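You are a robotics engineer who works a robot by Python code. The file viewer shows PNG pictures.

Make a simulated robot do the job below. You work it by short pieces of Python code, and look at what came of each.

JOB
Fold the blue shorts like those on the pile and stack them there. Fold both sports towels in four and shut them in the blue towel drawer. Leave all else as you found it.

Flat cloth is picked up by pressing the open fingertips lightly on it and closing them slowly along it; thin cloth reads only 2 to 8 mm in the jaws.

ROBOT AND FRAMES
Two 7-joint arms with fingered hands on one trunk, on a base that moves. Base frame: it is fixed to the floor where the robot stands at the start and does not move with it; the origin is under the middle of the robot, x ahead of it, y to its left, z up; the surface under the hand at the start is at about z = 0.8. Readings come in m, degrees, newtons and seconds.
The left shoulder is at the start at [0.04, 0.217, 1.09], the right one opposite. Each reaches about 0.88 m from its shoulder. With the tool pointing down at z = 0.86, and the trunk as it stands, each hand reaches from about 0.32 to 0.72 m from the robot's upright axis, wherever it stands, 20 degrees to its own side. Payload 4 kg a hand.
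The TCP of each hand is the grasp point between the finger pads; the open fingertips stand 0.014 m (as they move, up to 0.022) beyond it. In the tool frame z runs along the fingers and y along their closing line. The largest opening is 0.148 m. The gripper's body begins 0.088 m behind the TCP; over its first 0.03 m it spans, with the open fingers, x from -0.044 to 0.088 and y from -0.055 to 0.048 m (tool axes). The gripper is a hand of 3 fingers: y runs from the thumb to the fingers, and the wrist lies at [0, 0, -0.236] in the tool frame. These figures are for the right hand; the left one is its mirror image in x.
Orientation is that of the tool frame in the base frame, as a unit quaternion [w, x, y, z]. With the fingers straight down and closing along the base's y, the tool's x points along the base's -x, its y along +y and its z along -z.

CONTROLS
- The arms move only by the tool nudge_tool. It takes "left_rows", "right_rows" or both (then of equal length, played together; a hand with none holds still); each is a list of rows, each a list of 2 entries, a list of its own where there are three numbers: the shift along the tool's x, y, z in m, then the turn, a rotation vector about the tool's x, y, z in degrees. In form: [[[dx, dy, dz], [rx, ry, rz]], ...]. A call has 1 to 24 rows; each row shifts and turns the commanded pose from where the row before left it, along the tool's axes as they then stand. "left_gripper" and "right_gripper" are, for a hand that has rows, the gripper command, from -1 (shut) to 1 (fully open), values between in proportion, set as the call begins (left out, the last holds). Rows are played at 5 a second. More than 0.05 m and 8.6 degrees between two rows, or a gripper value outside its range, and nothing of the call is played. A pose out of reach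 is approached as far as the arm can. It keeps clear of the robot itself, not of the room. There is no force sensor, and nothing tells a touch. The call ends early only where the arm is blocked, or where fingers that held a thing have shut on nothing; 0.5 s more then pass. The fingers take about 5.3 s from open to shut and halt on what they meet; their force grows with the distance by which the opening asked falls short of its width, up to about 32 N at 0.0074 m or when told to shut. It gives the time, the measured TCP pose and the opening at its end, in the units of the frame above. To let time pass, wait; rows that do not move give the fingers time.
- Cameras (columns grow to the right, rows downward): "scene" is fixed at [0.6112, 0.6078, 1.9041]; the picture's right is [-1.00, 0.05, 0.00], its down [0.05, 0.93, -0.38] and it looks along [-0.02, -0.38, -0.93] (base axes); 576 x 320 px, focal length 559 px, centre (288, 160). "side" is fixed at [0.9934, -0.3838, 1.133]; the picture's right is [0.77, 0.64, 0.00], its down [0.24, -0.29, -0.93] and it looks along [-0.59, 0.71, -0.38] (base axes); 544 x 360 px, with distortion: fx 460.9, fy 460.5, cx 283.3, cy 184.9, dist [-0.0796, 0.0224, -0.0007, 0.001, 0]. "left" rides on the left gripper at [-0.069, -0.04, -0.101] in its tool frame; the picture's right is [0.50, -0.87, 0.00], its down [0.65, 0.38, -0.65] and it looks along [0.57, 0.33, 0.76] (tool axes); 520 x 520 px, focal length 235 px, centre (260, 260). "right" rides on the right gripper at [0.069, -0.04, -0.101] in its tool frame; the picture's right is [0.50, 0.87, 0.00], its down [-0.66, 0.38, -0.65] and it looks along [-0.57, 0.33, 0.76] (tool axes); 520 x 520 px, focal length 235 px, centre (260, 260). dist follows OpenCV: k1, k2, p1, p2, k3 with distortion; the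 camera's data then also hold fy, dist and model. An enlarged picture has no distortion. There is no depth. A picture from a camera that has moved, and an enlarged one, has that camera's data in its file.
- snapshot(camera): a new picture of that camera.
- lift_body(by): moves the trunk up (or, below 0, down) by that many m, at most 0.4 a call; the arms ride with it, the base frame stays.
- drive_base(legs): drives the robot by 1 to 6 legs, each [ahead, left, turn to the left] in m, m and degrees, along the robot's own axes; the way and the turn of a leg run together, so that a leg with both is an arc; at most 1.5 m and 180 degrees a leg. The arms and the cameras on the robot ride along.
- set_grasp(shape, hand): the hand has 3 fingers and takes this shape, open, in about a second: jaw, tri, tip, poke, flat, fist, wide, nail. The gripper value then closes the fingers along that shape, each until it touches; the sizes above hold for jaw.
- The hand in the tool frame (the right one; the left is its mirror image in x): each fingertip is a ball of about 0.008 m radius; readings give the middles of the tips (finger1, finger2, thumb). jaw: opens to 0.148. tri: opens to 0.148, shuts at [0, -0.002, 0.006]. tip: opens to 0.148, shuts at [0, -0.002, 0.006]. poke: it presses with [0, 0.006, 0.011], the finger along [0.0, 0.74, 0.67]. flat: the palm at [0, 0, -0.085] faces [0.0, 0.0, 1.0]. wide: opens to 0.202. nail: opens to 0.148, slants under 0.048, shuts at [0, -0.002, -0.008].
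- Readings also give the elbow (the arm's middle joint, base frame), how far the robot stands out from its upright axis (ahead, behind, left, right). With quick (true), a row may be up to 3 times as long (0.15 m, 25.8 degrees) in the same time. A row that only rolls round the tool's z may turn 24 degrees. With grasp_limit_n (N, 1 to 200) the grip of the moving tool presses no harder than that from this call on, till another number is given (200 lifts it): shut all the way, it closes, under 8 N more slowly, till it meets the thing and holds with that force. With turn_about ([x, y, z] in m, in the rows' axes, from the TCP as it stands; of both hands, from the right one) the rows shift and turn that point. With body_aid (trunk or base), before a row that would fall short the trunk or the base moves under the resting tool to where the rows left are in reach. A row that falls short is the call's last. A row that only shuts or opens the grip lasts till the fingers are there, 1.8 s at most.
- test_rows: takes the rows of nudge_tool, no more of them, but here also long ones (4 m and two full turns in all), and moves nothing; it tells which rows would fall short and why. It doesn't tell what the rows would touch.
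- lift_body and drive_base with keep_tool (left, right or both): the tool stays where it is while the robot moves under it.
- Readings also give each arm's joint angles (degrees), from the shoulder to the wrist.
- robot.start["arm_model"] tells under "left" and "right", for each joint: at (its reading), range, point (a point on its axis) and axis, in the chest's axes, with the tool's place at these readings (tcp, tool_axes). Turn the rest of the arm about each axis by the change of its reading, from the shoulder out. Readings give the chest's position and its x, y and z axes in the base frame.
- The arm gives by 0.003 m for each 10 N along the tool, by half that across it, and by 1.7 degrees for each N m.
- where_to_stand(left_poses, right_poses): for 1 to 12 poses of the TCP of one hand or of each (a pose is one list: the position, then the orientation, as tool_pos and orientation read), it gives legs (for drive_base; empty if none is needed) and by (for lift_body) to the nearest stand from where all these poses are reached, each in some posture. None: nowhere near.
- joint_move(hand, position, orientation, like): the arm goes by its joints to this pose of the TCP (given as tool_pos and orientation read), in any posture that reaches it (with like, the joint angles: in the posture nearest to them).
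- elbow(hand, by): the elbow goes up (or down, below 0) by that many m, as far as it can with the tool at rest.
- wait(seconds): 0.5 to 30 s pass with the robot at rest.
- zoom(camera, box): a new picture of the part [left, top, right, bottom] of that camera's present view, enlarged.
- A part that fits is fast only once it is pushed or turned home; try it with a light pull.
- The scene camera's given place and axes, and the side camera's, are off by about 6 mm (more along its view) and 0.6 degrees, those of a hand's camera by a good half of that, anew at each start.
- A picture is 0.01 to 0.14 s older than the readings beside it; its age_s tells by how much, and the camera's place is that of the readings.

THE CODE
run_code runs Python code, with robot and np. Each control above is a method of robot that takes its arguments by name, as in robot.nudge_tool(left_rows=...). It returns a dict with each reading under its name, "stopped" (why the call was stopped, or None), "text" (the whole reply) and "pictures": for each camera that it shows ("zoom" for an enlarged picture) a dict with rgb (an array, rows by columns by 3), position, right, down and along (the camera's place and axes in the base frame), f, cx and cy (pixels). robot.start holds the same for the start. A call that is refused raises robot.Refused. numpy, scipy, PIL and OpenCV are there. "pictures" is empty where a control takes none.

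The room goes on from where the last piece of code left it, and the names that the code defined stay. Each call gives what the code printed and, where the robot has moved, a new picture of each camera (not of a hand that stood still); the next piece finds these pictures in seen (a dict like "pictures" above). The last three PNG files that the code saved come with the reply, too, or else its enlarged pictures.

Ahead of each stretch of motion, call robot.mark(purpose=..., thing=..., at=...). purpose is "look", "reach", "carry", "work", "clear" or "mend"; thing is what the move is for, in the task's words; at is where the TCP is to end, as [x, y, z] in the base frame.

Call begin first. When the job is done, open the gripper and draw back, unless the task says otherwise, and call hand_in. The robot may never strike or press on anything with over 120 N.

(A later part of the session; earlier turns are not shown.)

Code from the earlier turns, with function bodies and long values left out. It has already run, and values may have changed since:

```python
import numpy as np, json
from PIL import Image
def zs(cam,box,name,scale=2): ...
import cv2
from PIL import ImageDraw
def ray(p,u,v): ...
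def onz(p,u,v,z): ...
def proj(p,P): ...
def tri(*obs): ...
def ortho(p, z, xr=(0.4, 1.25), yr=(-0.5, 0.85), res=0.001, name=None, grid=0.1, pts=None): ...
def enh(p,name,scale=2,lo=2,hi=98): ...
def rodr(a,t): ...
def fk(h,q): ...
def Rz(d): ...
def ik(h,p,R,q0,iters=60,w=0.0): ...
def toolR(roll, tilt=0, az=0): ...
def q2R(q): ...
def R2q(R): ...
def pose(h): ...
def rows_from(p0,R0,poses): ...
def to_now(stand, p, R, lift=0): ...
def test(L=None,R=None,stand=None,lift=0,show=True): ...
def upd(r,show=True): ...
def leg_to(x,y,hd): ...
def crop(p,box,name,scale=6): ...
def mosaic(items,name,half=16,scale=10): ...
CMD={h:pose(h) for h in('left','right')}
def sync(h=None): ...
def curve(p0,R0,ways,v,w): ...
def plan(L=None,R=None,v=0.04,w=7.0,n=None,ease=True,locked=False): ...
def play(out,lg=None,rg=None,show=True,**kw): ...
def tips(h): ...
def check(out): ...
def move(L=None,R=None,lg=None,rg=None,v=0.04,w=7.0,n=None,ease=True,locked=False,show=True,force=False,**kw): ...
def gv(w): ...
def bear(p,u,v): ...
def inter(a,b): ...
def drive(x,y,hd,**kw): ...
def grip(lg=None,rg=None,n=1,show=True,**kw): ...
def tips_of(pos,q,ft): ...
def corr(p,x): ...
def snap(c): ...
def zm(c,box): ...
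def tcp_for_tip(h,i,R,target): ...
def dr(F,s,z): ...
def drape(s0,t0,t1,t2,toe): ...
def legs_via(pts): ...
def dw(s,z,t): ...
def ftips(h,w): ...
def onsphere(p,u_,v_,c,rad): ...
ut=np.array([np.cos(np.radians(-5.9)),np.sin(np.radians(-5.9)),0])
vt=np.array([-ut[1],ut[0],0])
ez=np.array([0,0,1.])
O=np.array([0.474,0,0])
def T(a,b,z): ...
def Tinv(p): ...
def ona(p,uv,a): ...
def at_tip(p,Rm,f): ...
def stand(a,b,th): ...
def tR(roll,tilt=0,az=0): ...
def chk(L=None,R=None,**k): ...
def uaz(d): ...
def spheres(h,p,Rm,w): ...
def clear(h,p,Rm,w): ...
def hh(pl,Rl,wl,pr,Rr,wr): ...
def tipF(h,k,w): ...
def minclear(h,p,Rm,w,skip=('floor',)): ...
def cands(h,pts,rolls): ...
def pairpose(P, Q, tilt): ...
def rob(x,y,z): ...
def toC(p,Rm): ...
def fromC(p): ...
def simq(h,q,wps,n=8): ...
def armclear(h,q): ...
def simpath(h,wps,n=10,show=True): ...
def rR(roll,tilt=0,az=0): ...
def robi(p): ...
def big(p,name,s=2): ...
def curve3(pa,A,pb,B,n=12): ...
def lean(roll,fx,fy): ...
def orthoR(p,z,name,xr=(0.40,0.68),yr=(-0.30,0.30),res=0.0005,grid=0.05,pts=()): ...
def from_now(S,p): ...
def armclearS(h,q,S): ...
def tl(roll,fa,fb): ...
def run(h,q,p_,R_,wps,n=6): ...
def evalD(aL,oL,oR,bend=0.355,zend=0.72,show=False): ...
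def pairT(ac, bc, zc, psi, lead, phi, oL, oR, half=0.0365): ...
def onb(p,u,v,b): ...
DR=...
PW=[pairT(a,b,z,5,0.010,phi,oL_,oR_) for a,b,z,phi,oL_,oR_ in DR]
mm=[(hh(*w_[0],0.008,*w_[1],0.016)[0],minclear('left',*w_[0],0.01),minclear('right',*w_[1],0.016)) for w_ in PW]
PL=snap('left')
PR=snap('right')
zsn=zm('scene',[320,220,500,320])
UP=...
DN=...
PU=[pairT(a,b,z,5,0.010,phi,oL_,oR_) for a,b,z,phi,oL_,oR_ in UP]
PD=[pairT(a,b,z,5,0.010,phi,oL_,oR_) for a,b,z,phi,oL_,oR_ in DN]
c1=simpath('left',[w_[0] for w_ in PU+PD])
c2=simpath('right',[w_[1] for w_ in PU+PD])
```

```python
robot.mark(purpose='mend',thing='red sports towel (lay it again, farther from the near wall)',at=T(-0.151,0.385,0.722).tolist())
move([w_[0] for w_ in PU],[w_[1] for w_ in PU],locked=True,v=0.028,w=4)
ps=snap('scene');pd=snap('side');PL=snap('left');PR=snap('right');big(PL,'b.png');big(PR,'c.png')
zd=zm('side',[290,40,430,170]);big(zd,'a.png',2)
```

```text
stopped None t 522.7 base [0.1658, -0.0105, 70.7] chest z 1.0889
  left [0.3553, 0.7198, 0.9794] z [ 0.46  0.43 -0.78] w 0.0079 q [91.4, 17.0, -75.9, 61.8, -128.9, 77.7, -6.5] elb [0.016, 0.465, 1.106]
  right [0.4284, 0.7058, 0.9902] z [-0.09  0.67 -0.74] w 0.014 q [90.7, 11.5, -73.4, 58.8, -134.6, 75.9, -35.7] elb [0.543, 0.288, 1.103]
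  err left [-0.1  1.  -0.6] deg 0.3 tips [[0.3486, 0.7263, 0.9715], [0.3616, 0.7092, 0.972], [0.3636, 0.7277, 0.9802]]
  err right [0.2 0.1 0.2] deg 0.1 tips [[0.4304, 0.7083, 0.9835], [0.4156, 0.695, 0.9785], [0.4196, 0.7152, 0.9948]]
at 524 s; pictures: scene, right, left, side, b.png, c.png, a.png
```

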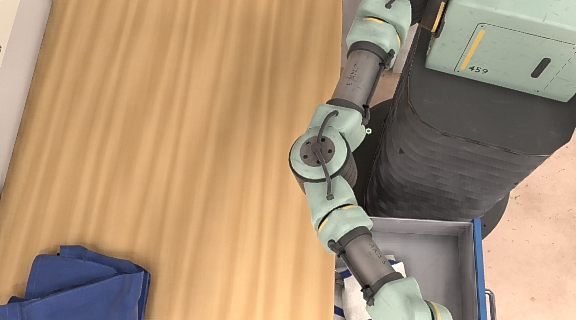

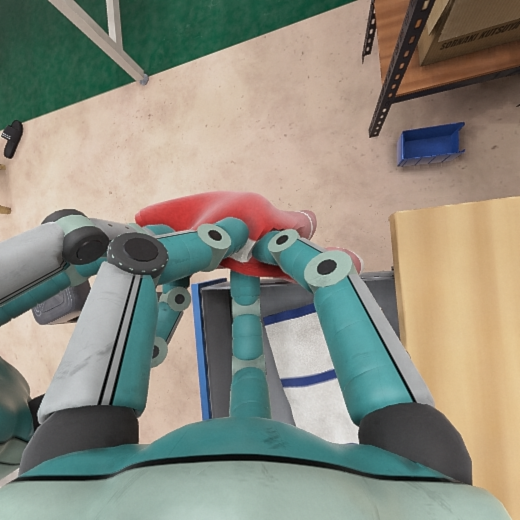

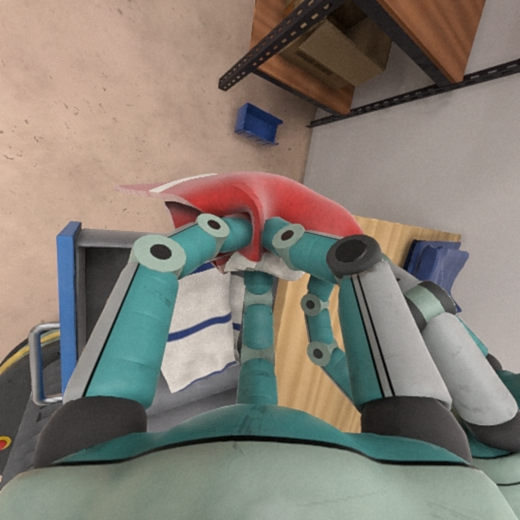

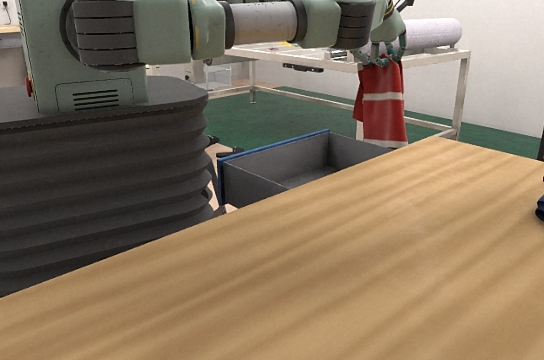

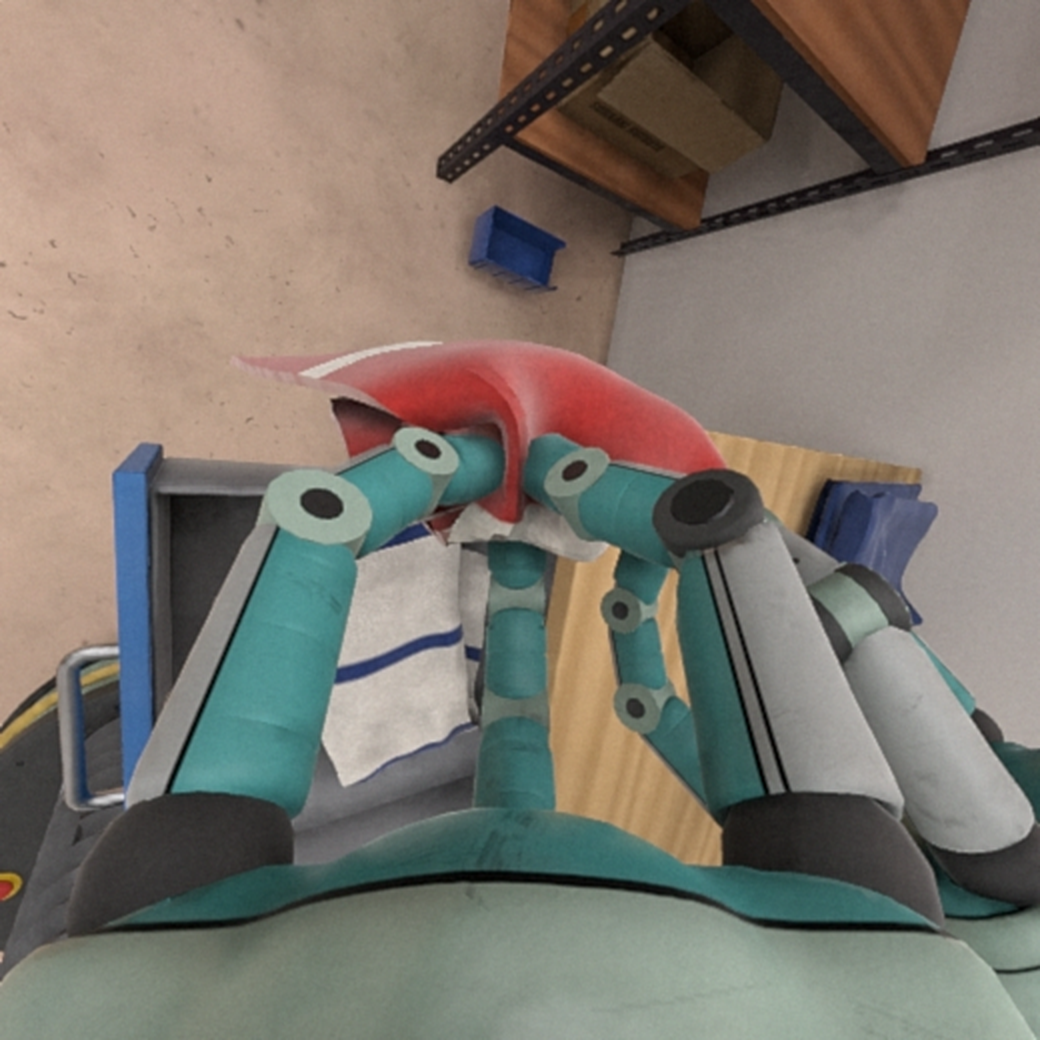

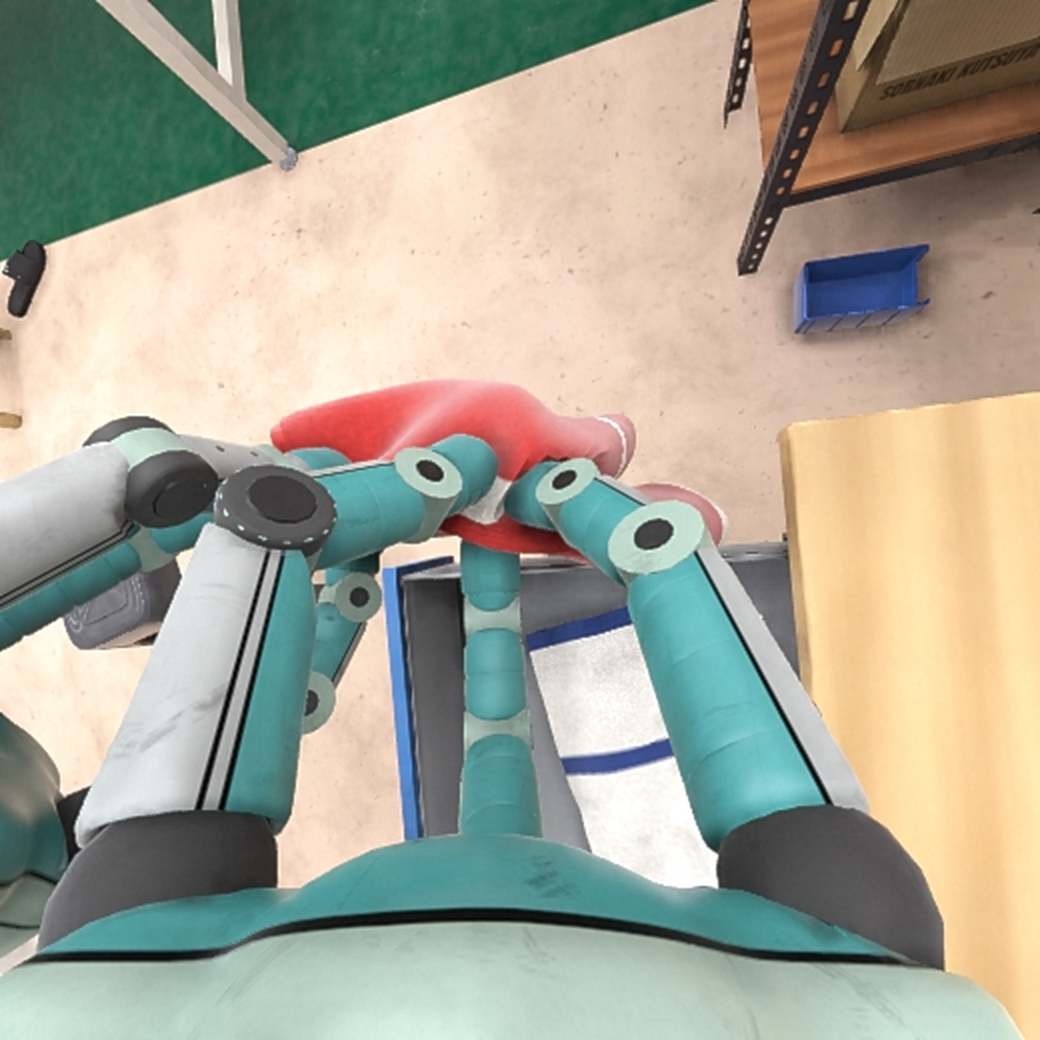

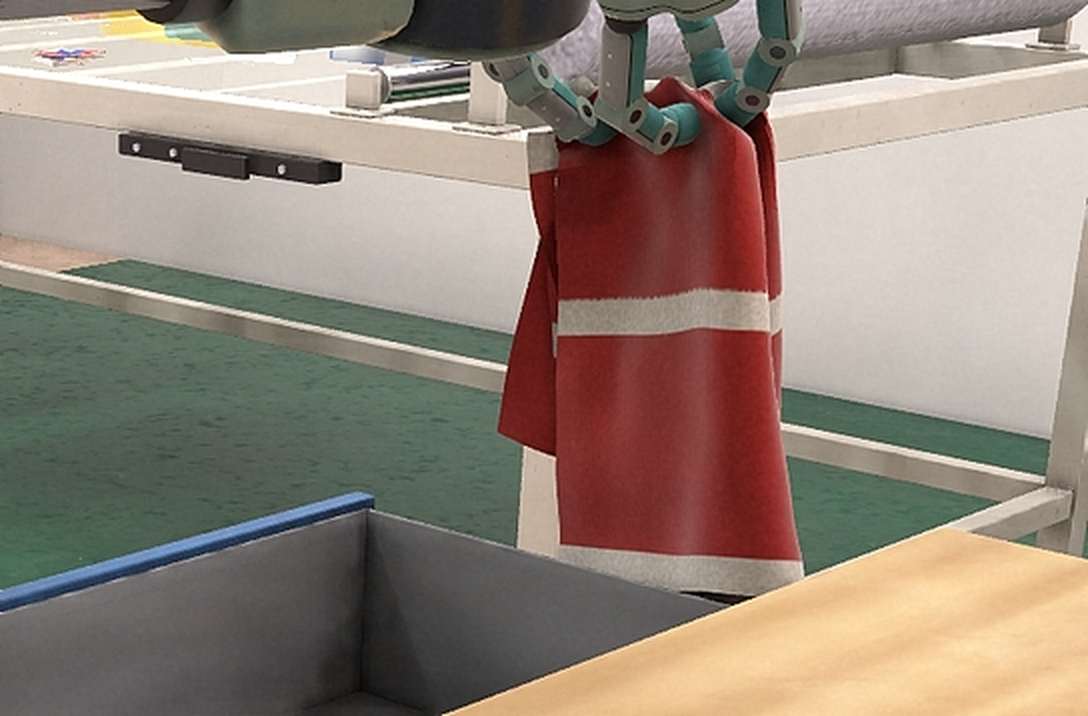

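```python
DN=[(-0.155,0.695,0.952,0,(132,28,22),(224,-6,43)),
    (-0.155,0.645,0.915,8,(132,28,4),(224,-6,44)),
    (-0.154,0.588,0.862,25,(131,26,-12),(224,-6,43)),
    (-0.153,0.535,0.812,45,(131,23,-18),(224,-7,38)),
    (-0.152,0.485,0.770,60,(131,21,-18),(222,-8,33)),
    (-0.151,0.445,0.745,72,(131,20,-16),(220,-8,29))]
PD=[pairT(a,b,z,5,0.010,phi,oL_,oR_) for a,b,z,phi,oL_,oR_ in DN]
c1=simpath('left',[w_[0] for w_ in PD]);c2=simpath('right',[w_[1] for w_ in PD])
mm=[(hh(*w_[0],0.008,*w_[1],0.016)[0],minclear('left',*w_[0],0.01),minclear('right',*w_[1],0.016)) for w_ in PD];print(mm)
assert c1>0.05 and c2>0.05 and np.min(mm)>0.012
move([w_[0] for w_ in PD[:4]],[w_[1] for w_ in PD[:4]],locked=True,v=0.018,w=4)
ps=snap('scene');pd=snap('side');PL=snap('left');PR=snap('right');big(PL,'b.png');big(PR,'c.png')
zd=zm('side',[290,90,410,190]);big(zd,'a.png',2)
```

```text
left [89.0, 16.0, -75.0, 57.0, -125.0, 78.0, -11.0] 0.0002 elbow [-0.494, 0.417, 1.089]
   left [87.0, 14.0, -75.0, 50.0, -114.0, 89.0, -22.0] 0.0001 elbow [-0.485, 0.416, 1.079]
   left [83.0, 12.0, -76.0, 45.0, -108.0, 98.0, -30.0] 0.0001 elbow [-0.473, 0.414, 1.052]
   left [77.0, 15.0, -77.0, 55.0, -108.0, 98.0, -24.0] 0.0003 elbow [-0.488, 0.409, 1.018]
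   left [72.0, 18.0, -77.0, 70.0, -112.0, 93.0, -11.0] 0.0 elbow [-0.513, 0.402, 0.984]
   left [68.0, 20.0, -78.0, 82.0, -117.0, 89.0, -1.0] 0.0003 elbow [-0.529, 0.394, 0.963]
  min clear {'table': 0.254, 'front': 0.123, 'near': 0.234, 'far': 0.17, 'wall': 0.783}
   right [87.0, 13.0, -74.0, 62.0, -137.0, 73.0, -32.0] 0.0002 elbow [0.047, 0.292, 1.076]
   right [82.0, 21.0, -76.0, 81.0, -146.0, 74.0, -20.0] 0.0 elbow [0.094, 0.268, 1.045]
   right [76.0, 27.0, -78.0, 96.0, -154.0, 76.0, -11.0] 0.0 elbow [0.126, 0.24, 1.011]
   right [71.0, 31.0, -80.0, 104.0, -155.0, 78.0, -8.0] 0.0001 elbow [0.144, 0.218, 0.988]
   right [67.0, 34.0, -82.0, 110.0, -156.0, 80.0, -4.0] 0.0001 elbow [0.157, 0.197, 0.968]
   right [64.0, 36.0, -83.0, 115.0, -157.0, 83.0, -1.0] 0.0001 elbow [0.164, 0.184, 0.957]
  min clear {'table': 0.089, 'front': 0.215, 'near': 0.13, 'far': 0.289, 'wall': 0.609}
[(0.019, 0.166, 0.167), (0.028, 0.123, 0.13), (0.03, 0.087, 0.102), (0.029, 0.047, 0.067), (0.027, 0.028, 0.052), (0.025, 0.027, 0.048)]
stopped None t 528.4 base [0.1658, -0.0105, 70.7] chest z 1.0866
  left [0.3411, 0.5571, 0.808] z [ 0.38 -0.31 -0.87] w 0.0076 q [77.1, 15.1, -75.4, 56.9, -109.2, 98.6, -22.5] elb [0.025, 0.457, 1.015]
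  right [0.414, 0.5392, 0.8157] z [-0.1   0.62 -0.78] w 0.014 q [71.3, 31.5, -79.5, 105.9, -156.1, 79.4, -7.8] elb [0.641, 0.199, 0.988]
  err left [ 0.7  0.9 -0.5] deg 0.2 tips [[0.3338, 0.5566, 0.7975], [0.3434, 0.5403, 0.8094], [0.3492, 0.5604, 0.8045]]
  err right [ 0.8 -0.3  0.2] deg 0.2 tips [[0.4159, 0.5412, 0.8089], [0.4011, 0.5276, 0.805], [0.4052, 0.5489, 0.8198]]
at 530 s; pictures: scene, right, left, side, b.png, c.png, a.png
```

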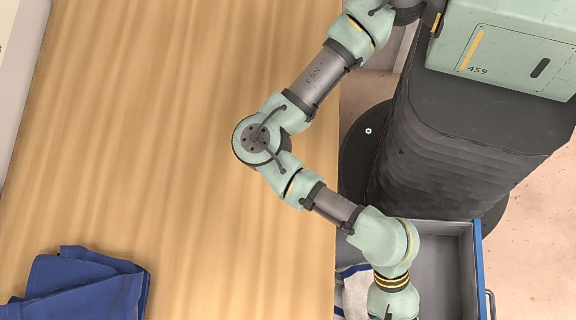

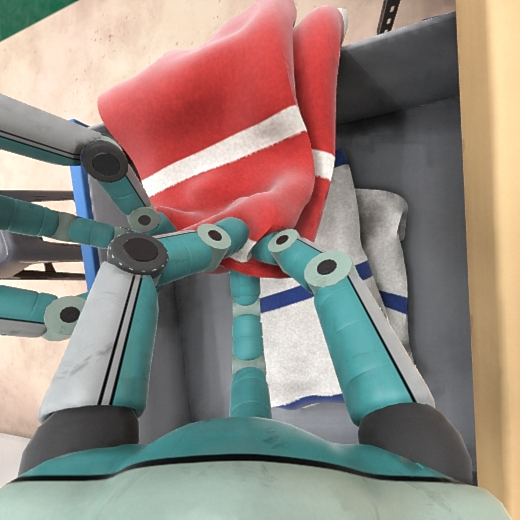

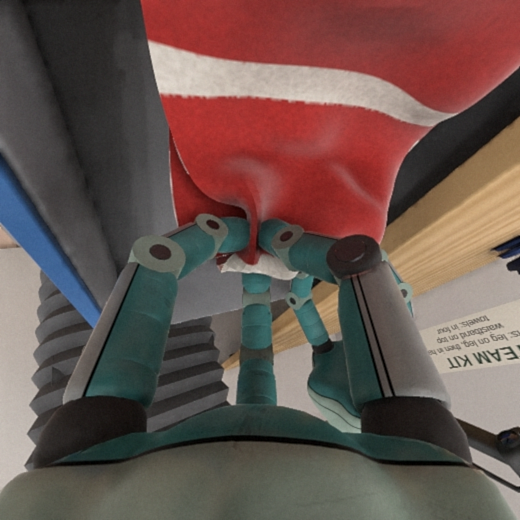

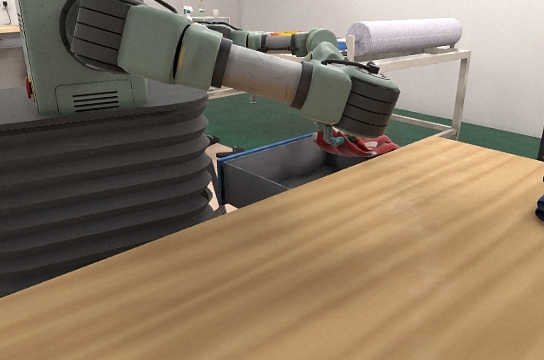

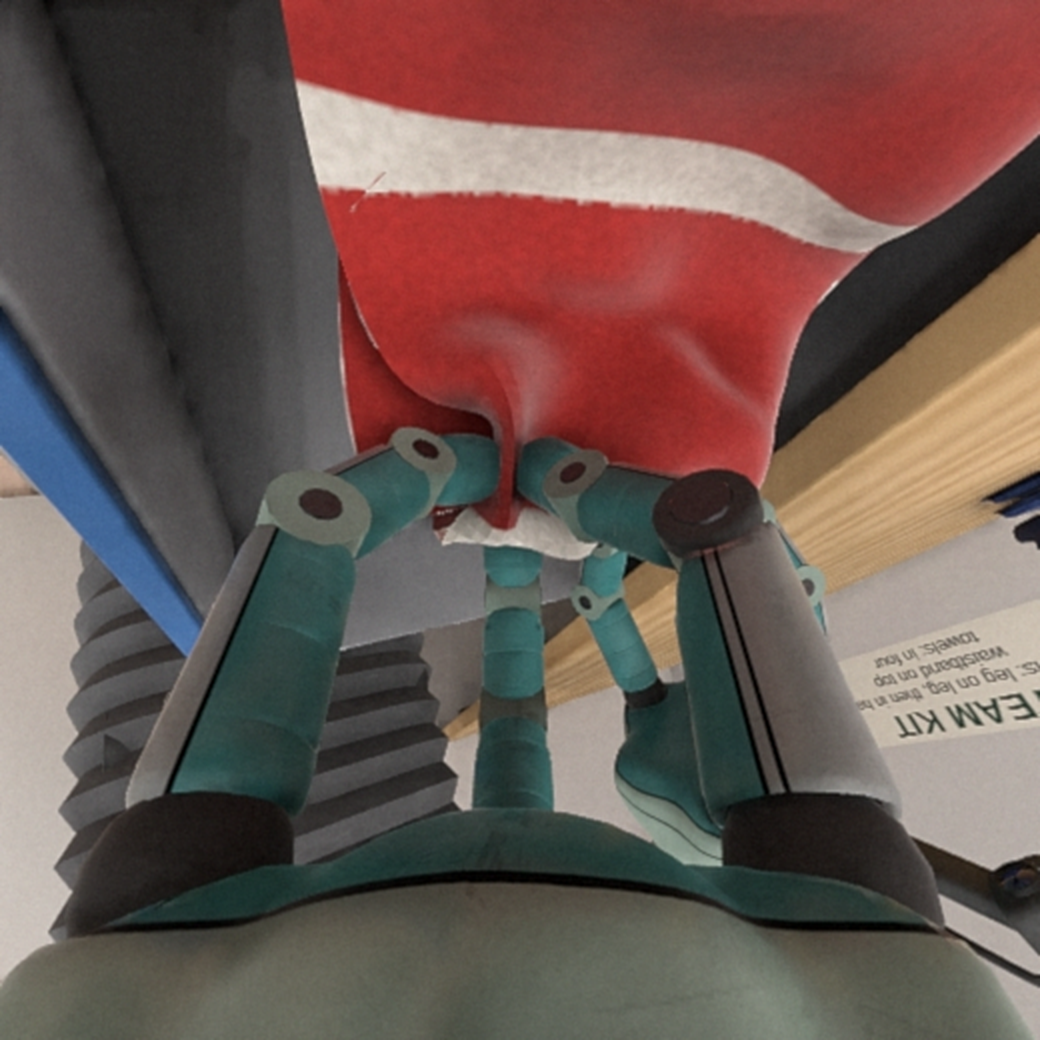

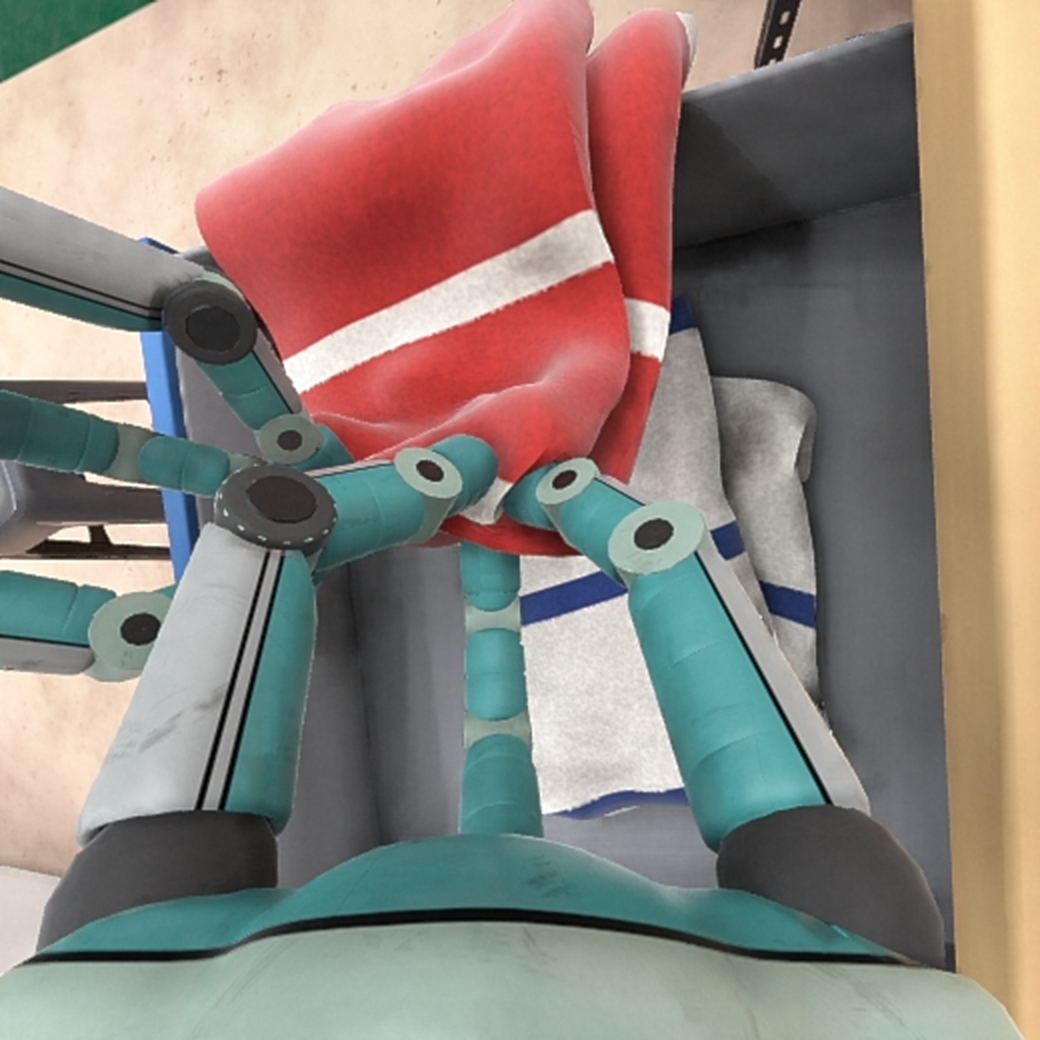

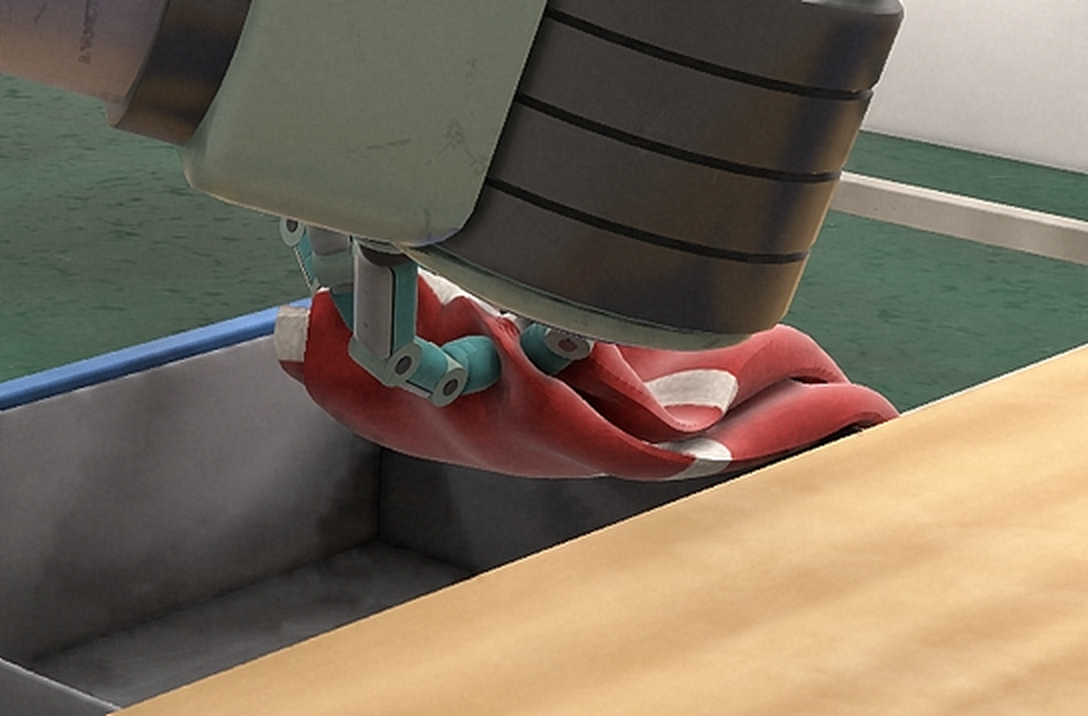

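```python
DN2=[(-0.152,0.485,0.770,60,(131,21,-18),(222,-8,34)),
    (-0.151,0.445,0.745,72,(131,20,-16),(221,-8,32)),
    (-0.150,0.410,0.732,80,(131,20,-14),(220,-8,29))]
PD=[pairT(a,b,z,5,0.010,phi,oL_,oR_) for a,b,z,phi,oL_,oR_ in DN2]
c1=simpath('left',[w_[0] for w_ in PD]);c2=simpath('right',[w_[1] for w_ in PD])
mm=[(hh(*w_[0],0.008,*w_[1],0.016)[0],minclear('left',*w_[0],0.01),minclear('right',*w_[1],0.016)) for w_ in PD];print(mm)
assert c1>0.05 and c2>0.05 and np.min(mm)>0.012
move([w_[0] for w_ in PD],[w_[1] for w_ in PD],locked=True,v=0.014,w=4)
ps=snap('scene');pd=snap('side');PL=snap('left');PR=snap('right');big(PL,'b.png');big(PR,'c.png')
zd=zm('side',[290,110,410,190]);big(zd,'a.png',2)
```

```text
left [71.0, 18.0, -76.0, 70.0, -113.0, 94.0, -12.0] 0.0 elbow [-0.512, 0.401, 0.981]
   left [67.0, 20.0, -77.0, 82.0, -118.0, 91.0, -1.0] 0.0 elbow [-0.528, 0.392, 0.959]
   left [65.0, 22.0, -77.0, 92.0, -123.0, 89.0, 8.0] 0.0003 elbow [-0.54, 0.385, 0.944]
  min clear {'table': 0.248, 'front': 0.113, 'near': 0.194, 'far': 0.17, 'wall': 0.777}
   right [66.0, 34.0, -81.0, 111.0, -158.0, 80.0, -4.0] 0.0001 elbow [0.158, 0.195, 0.963]
   right [64.0, 37.0, -84.0, 116.0, -161.0, 81.0, 1.0] 0.0004 elbow [0.168, 0.178, 0.952]
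   right [65.0, 39.0, -89.0, 121.0, -161.0, 81.0, 6.0] 0.0003 elbow [0.177, 0.172, 0.96]
  min clear {'table': 0.082, 'front': 0.207, 'near': 0.111, 'far': 0.289, 'wall': 0.601}
[(0.027, 0.028, 0.052), (0.026, 0.027, 0.047), (0.024, 0.02, 0.041)]
stopped None t 532.8 base [0.1658, -0.0105, 70.7] chest z 1.0866
  left [0.3307, 0.4295, 0.7313] z [ 0.33 -0.25 -0.91] w 0.0076 q [65.3, 22.1, -78.2, 92.5, -122.7, 88.0, 9.2] elb [-0.026, 0.44, 0.947]
  right [0.4038, 0.4165, 0.7321] z [-0.12  0.48 -0.87] w 0.014 q [61.2, 38.8, -83.4, 121.7, -163.0, 85.3, 1.9] elb [0.664, 0.144, 0.944]
  err left [ 0.2 -0.3  0.2] deg 0.3 tips [[0.3228, 0.4296, 0.7212], [0.3332, 0.4127, 0.7315], [0.3386, 0.4331, 0.7276]]
  err right [ 0.5 -0.2 -0.8] deg 0.3 tips [[0.4054, 0.4173, 0.7249], [0.3904, 0.4024, 0.724], [0.3956, 0.4271, 0.7349]]
at 533 s; pictures: scene, right, left, side, b.png, c.png, a.png
```

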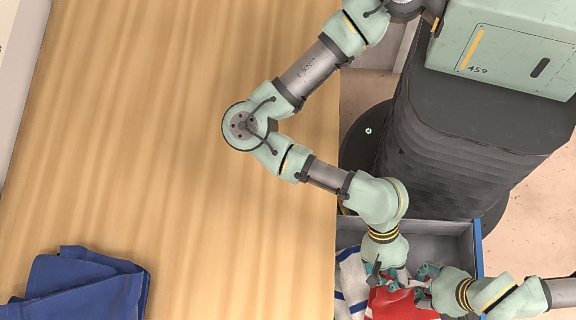

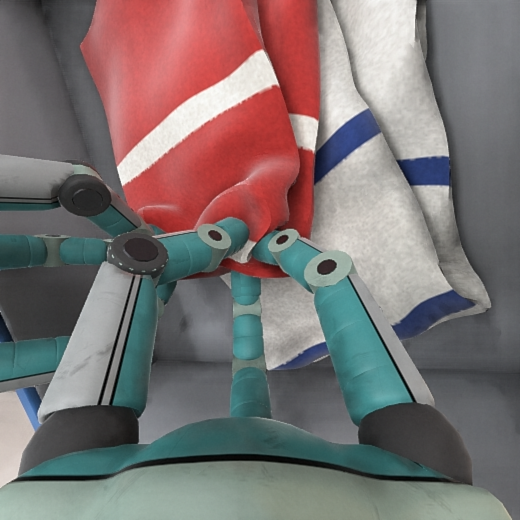

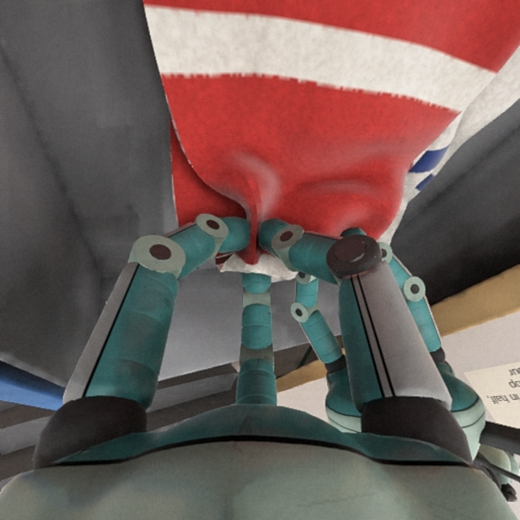

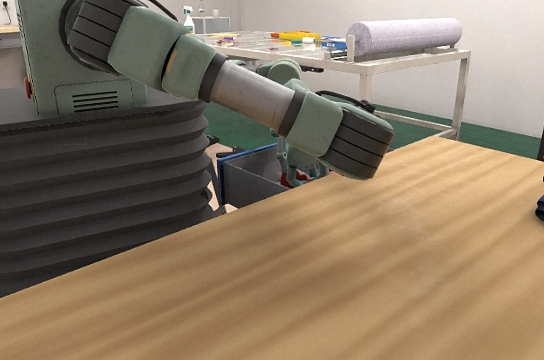

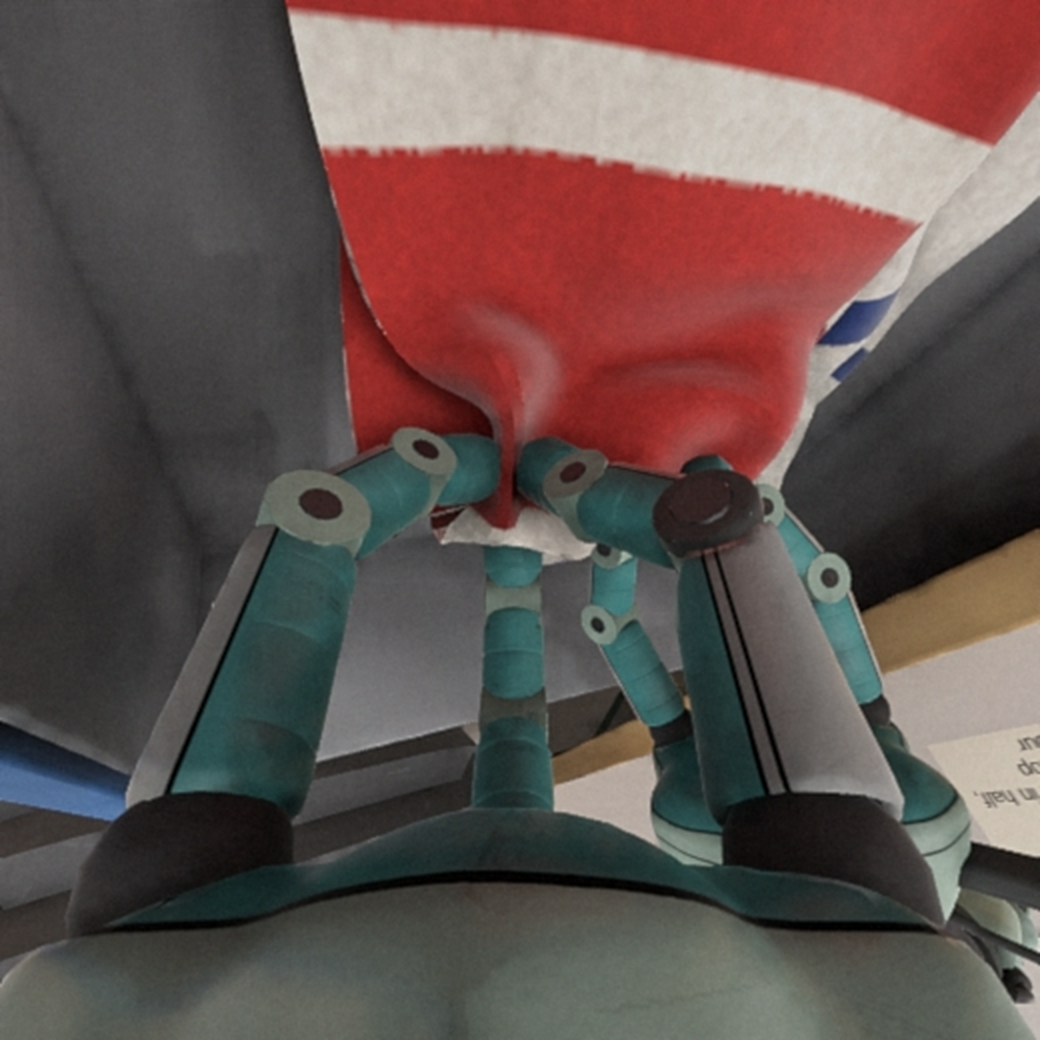

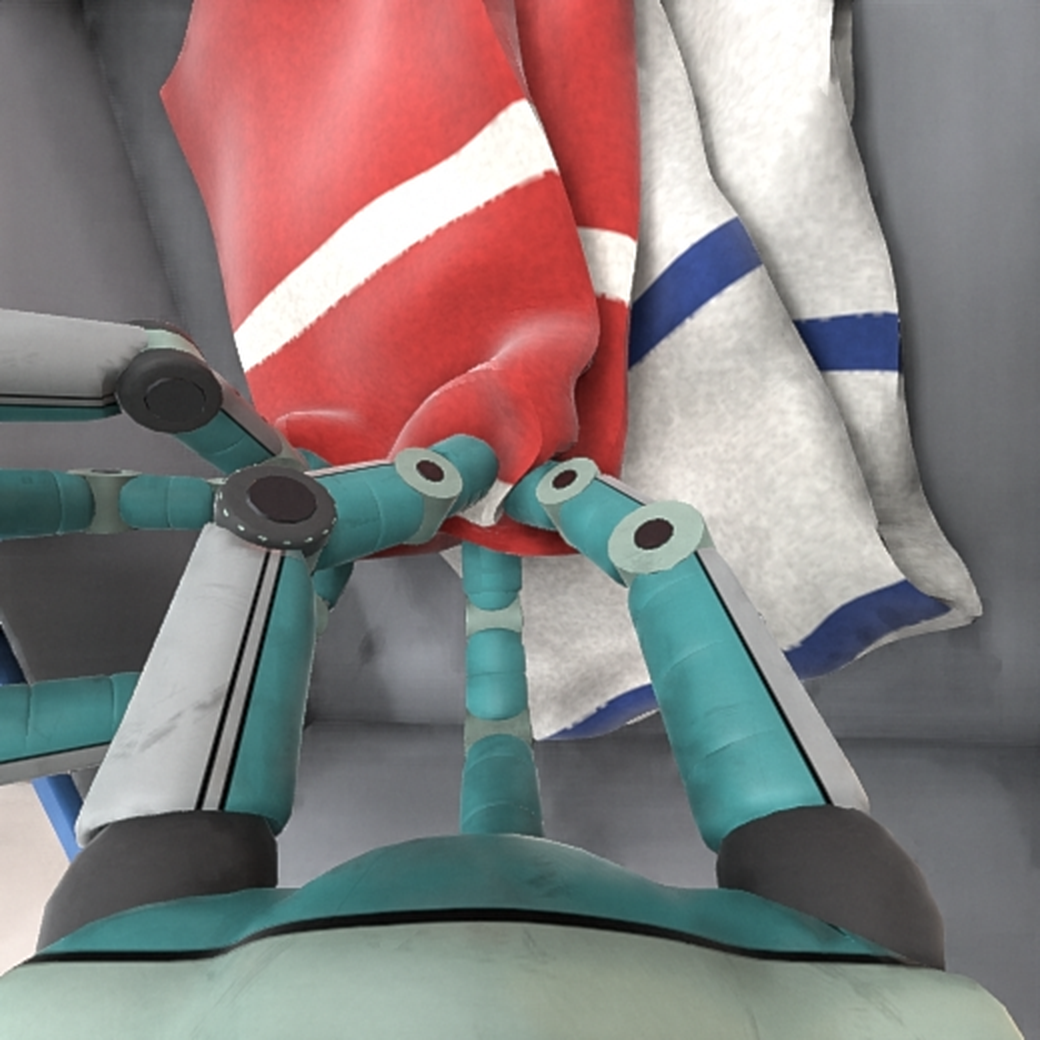

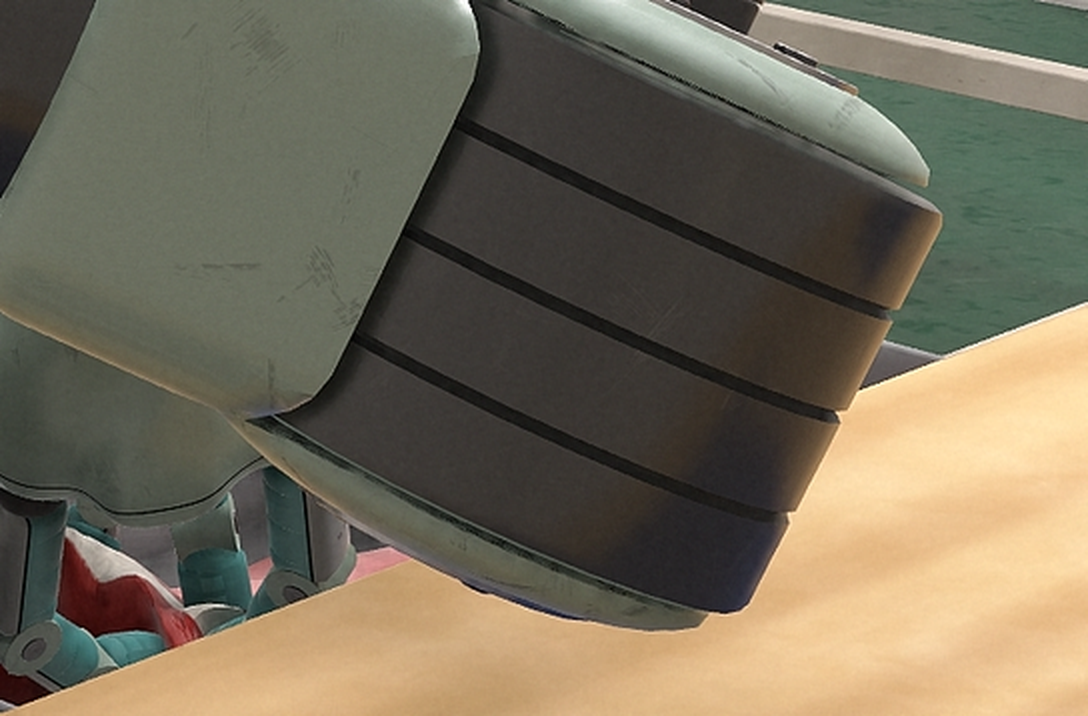

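```python
zsn=zm('scene',[320,220,500,320]);big(zsn,'a.png',2)
def orthoT(p,z,name=None,ar=(-0.31,0.09),br=(0.26,0.68),res=0.0005,grid=0.05,pts=()):
    # image right = +a, up = +b
    W=int((ar[1]-ar[0])/res);H=int((br[1]-br[0])/res)
    A,B=np.meshgrid(ar[0]+(np.arange(W)+.5)*res,br[1]-(np.arange(H)+.5)*res)
    P=O+A[...,None]*ut+B[...,None]*vt+z*ez
    uv=np.nan_to_num(proj(p,P),nan=-100).astype(np.float32)-0.5
    im=Image.fromarray(cv2.remap(p['rgb'],uv[...,0],uv[...,1],cv2.INTER_CUBIC));d=ImageDraw.Draw(im,'RGBA')
    for a in np.arange(np.ceil(ar[0]/grid)*grid,ar[1],grid):
        c=(a-ar[0])/res;d.line([(c,0),(c,H)],fill=(255,255,0,90));d.text((c+2,2),'%.2f'%a,fill=(255,255,0))
    for b in np.arange(np.ceil(br[0]/grid)*grid,br[1],grid):
        r=(br[1]-b)/res;d.line([(0,r),(W,r)],fill=(255,255,0,90));d.text((2,r),'%.2f'%b,fill=(255,255,0))
    for q in pts:
        c=(q[0]-ar[0])/res;r=(br[1]-q[1])/res;d.ellipse([c-4,r-4,c+4,r+4],outline=(0,255,0))
    if name: im.save(name)
    return im
orthoT(PR,0.685,'b.png');orthoT(zsn,0.69,'c.png')
```

```text
at 533 s; pictures: a.png, b.png, c.png
```

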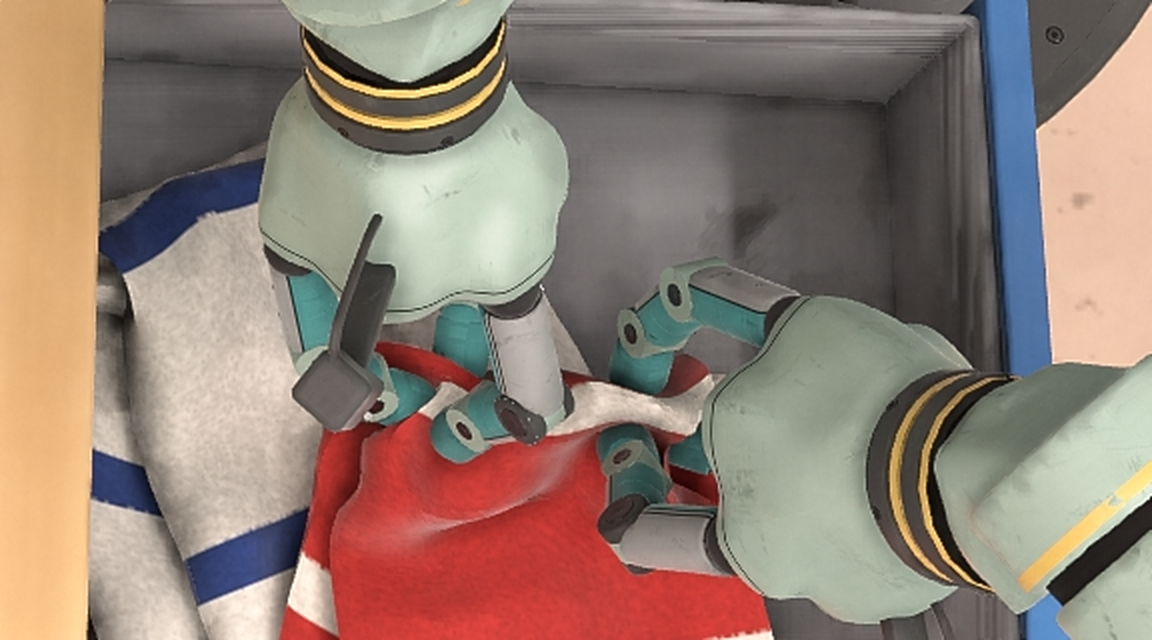

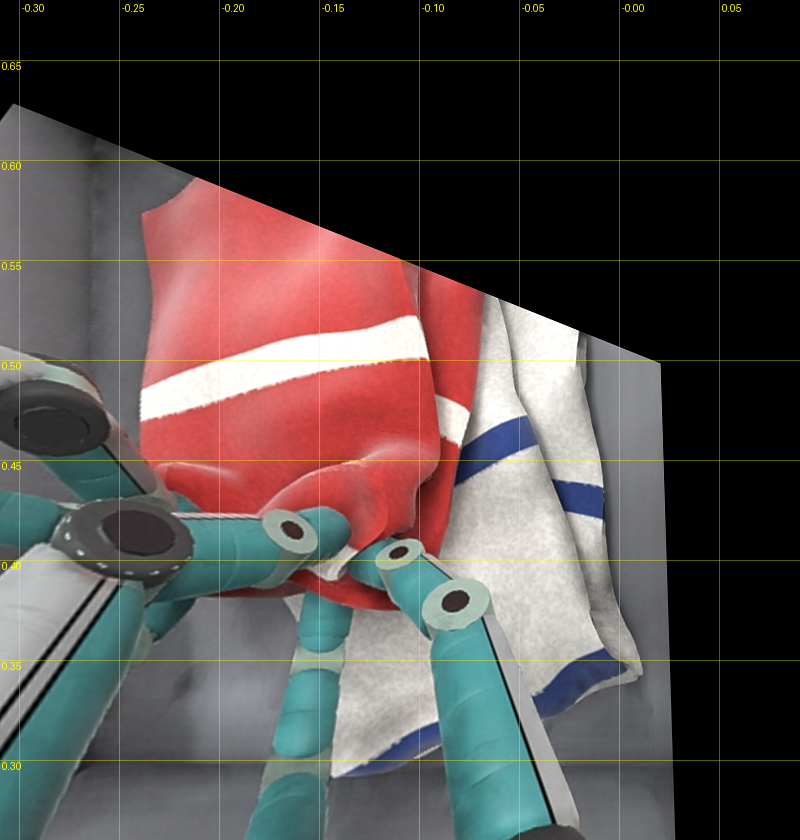

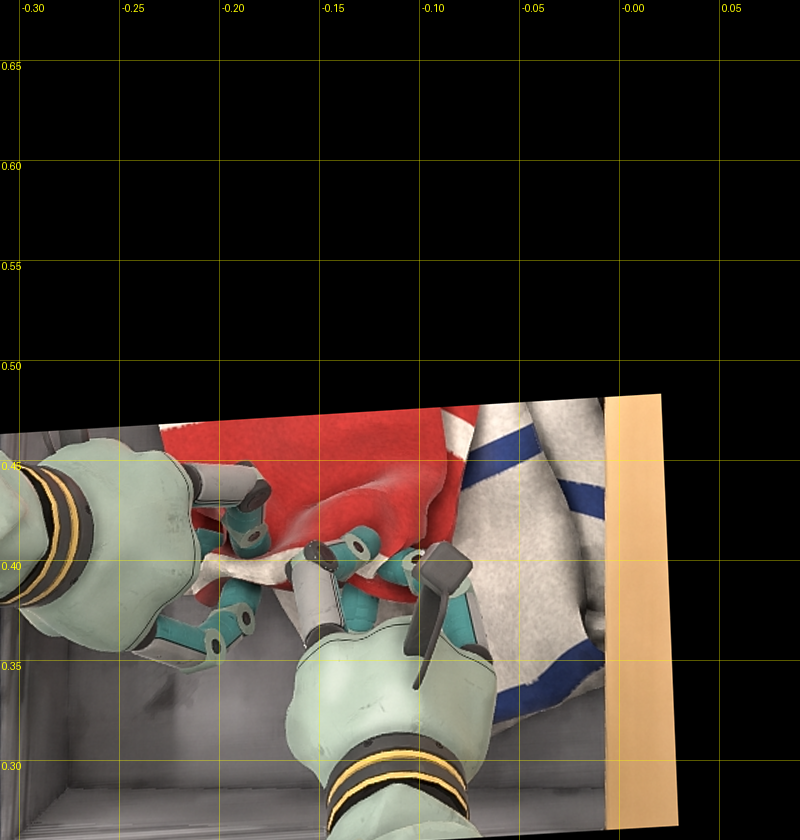

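```python
L1=(T(-0.188,0.406,0.716),tR(136,np.hypot(20,8),np.degrees(np.arctan2(-8,20))+5))
R1=(T(-0.113,0.399,0.722),tR(222,np.hypot(8,22),np.degrees(np.arctan2(22,-8))+5))
L2=(T(-0.191,0.398,0.722),L1[1]);R2=(T(-0.111,0.392,0.729),R1[1])
print(Tinv(CMD['left'][0]),Tinv(CMD['right'][0]))
print(hh(*L1,0.008,*R1,0.016),hh(*L2,0.042,*R2,0.042),clear('left',*L2,0.042),clear('right',*R2,0.042))
c1=simpath('left',[L1,L2]);c2=simpath('right',[R1,R2])
assert c1>0.05 and c2>0.05 and hh(*L2,0.042,*R2,0.042)[0]>0.006 and minclear('left',*L2,0.042)>0.005
move([L1],[R1],locked=True,v=0.008,w=3,show=False)
robot.mark(purpose='clear',thing='red sports towel',at=T(-0.10,0.40,0.86).tolist())
move([L2],[R2],locked=True,n=7,lg=gv(0.042),rg=gv(0.042))
ps=snap('scene');PL=snap('left');PR=snap('right');big(PL,'b.png');big(PR,'c.png')
zsn=zm('scene',[320,220,500,320]);big(zsn,'a.png',2)
```

```text
[-0.18688107  0.41276204  0.73113176] [-0.11311893  0.40723796  0.73286824]
(0.021, 'kn', 'kn') (0.015, 'dip', 'dip') {'table': '0.156 kn', 'front': '0.013 base', 'near': '0.058 kn', 'far': '0.139 cam', 'floor': '0.033 tip'} {'table': '0.042 base', 'front': '0.131 kn', 'near': '0.038 base', 'far': '0.212 cam', 'floor': '0.042 tip'}
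   left [64.0, 23.0, -80.0, 97.0, -131.0, 85.0, 15.0] 0.0002 elbow [-0.546, 0.382, 0.938]
   left [64.0, 23.0, -80.0, 100.0, -131.0, 86.0, 17.0] 0.0 elbow [-0.55, 0.382, 0.94]
  min clear {'table': 0.243, 'front': 0.103, 'near': 0.165, 'far': 0.2, 'wall': 0.775}
   right [64.0, 37.0, -85.0, 117.0, -155.0, 86.0, 2.0] 0.0001 elbow [0.169, 0.176, 0.952]
   right [64.0, 38.0, -85.0, 119.0, -155.0, 87.0, 2.0] 0.0 elbow [0.174, 0.173, 0.956]
  min clear {'table': 0.081, 'front': 0.206, 'near': 0.111, 'far': 0.316, 'wall': 0.598}
stopped None t 536.8 base [0.1658, -0.0105, 70.7] chest z 1.0866
  left [0.3255, 0.4155, 0.7221] z [ 0.34 -0.15 -0.93] w 0.0407 q [64.1, 23.5, -80.3, 100.7, -131.3, 86.2, 17.9] elb [-0.036, 0.437, 0.94]
  right [0.4044, 0.4006, 0.7291] z [-0.13  0.37 -0.92] w 0.0432 q [62.7, 38.4, -82.9, 120.3, -155.6, 88.7, 0.7] elb [0.664, 0.15, 0.951]
  err left [ 0.6 -0.   0.1] deg 0.4 tips [[0.3024, 0.4237, 0.7053], [0.332, 0.3868, 0.7228], [0.3486, 0.4336, 0.7211]]
  err right [ 0.5 -0.7  0.1] deg 0.2 tips [[0.432, 0.4071, 0.7214], [0.3911, 0.3769, 0.7152], [0.387, 0.4246, 0.7338]]
at 537 s; pictures: scene, right, left, side, b.png, c.png, a.png
```

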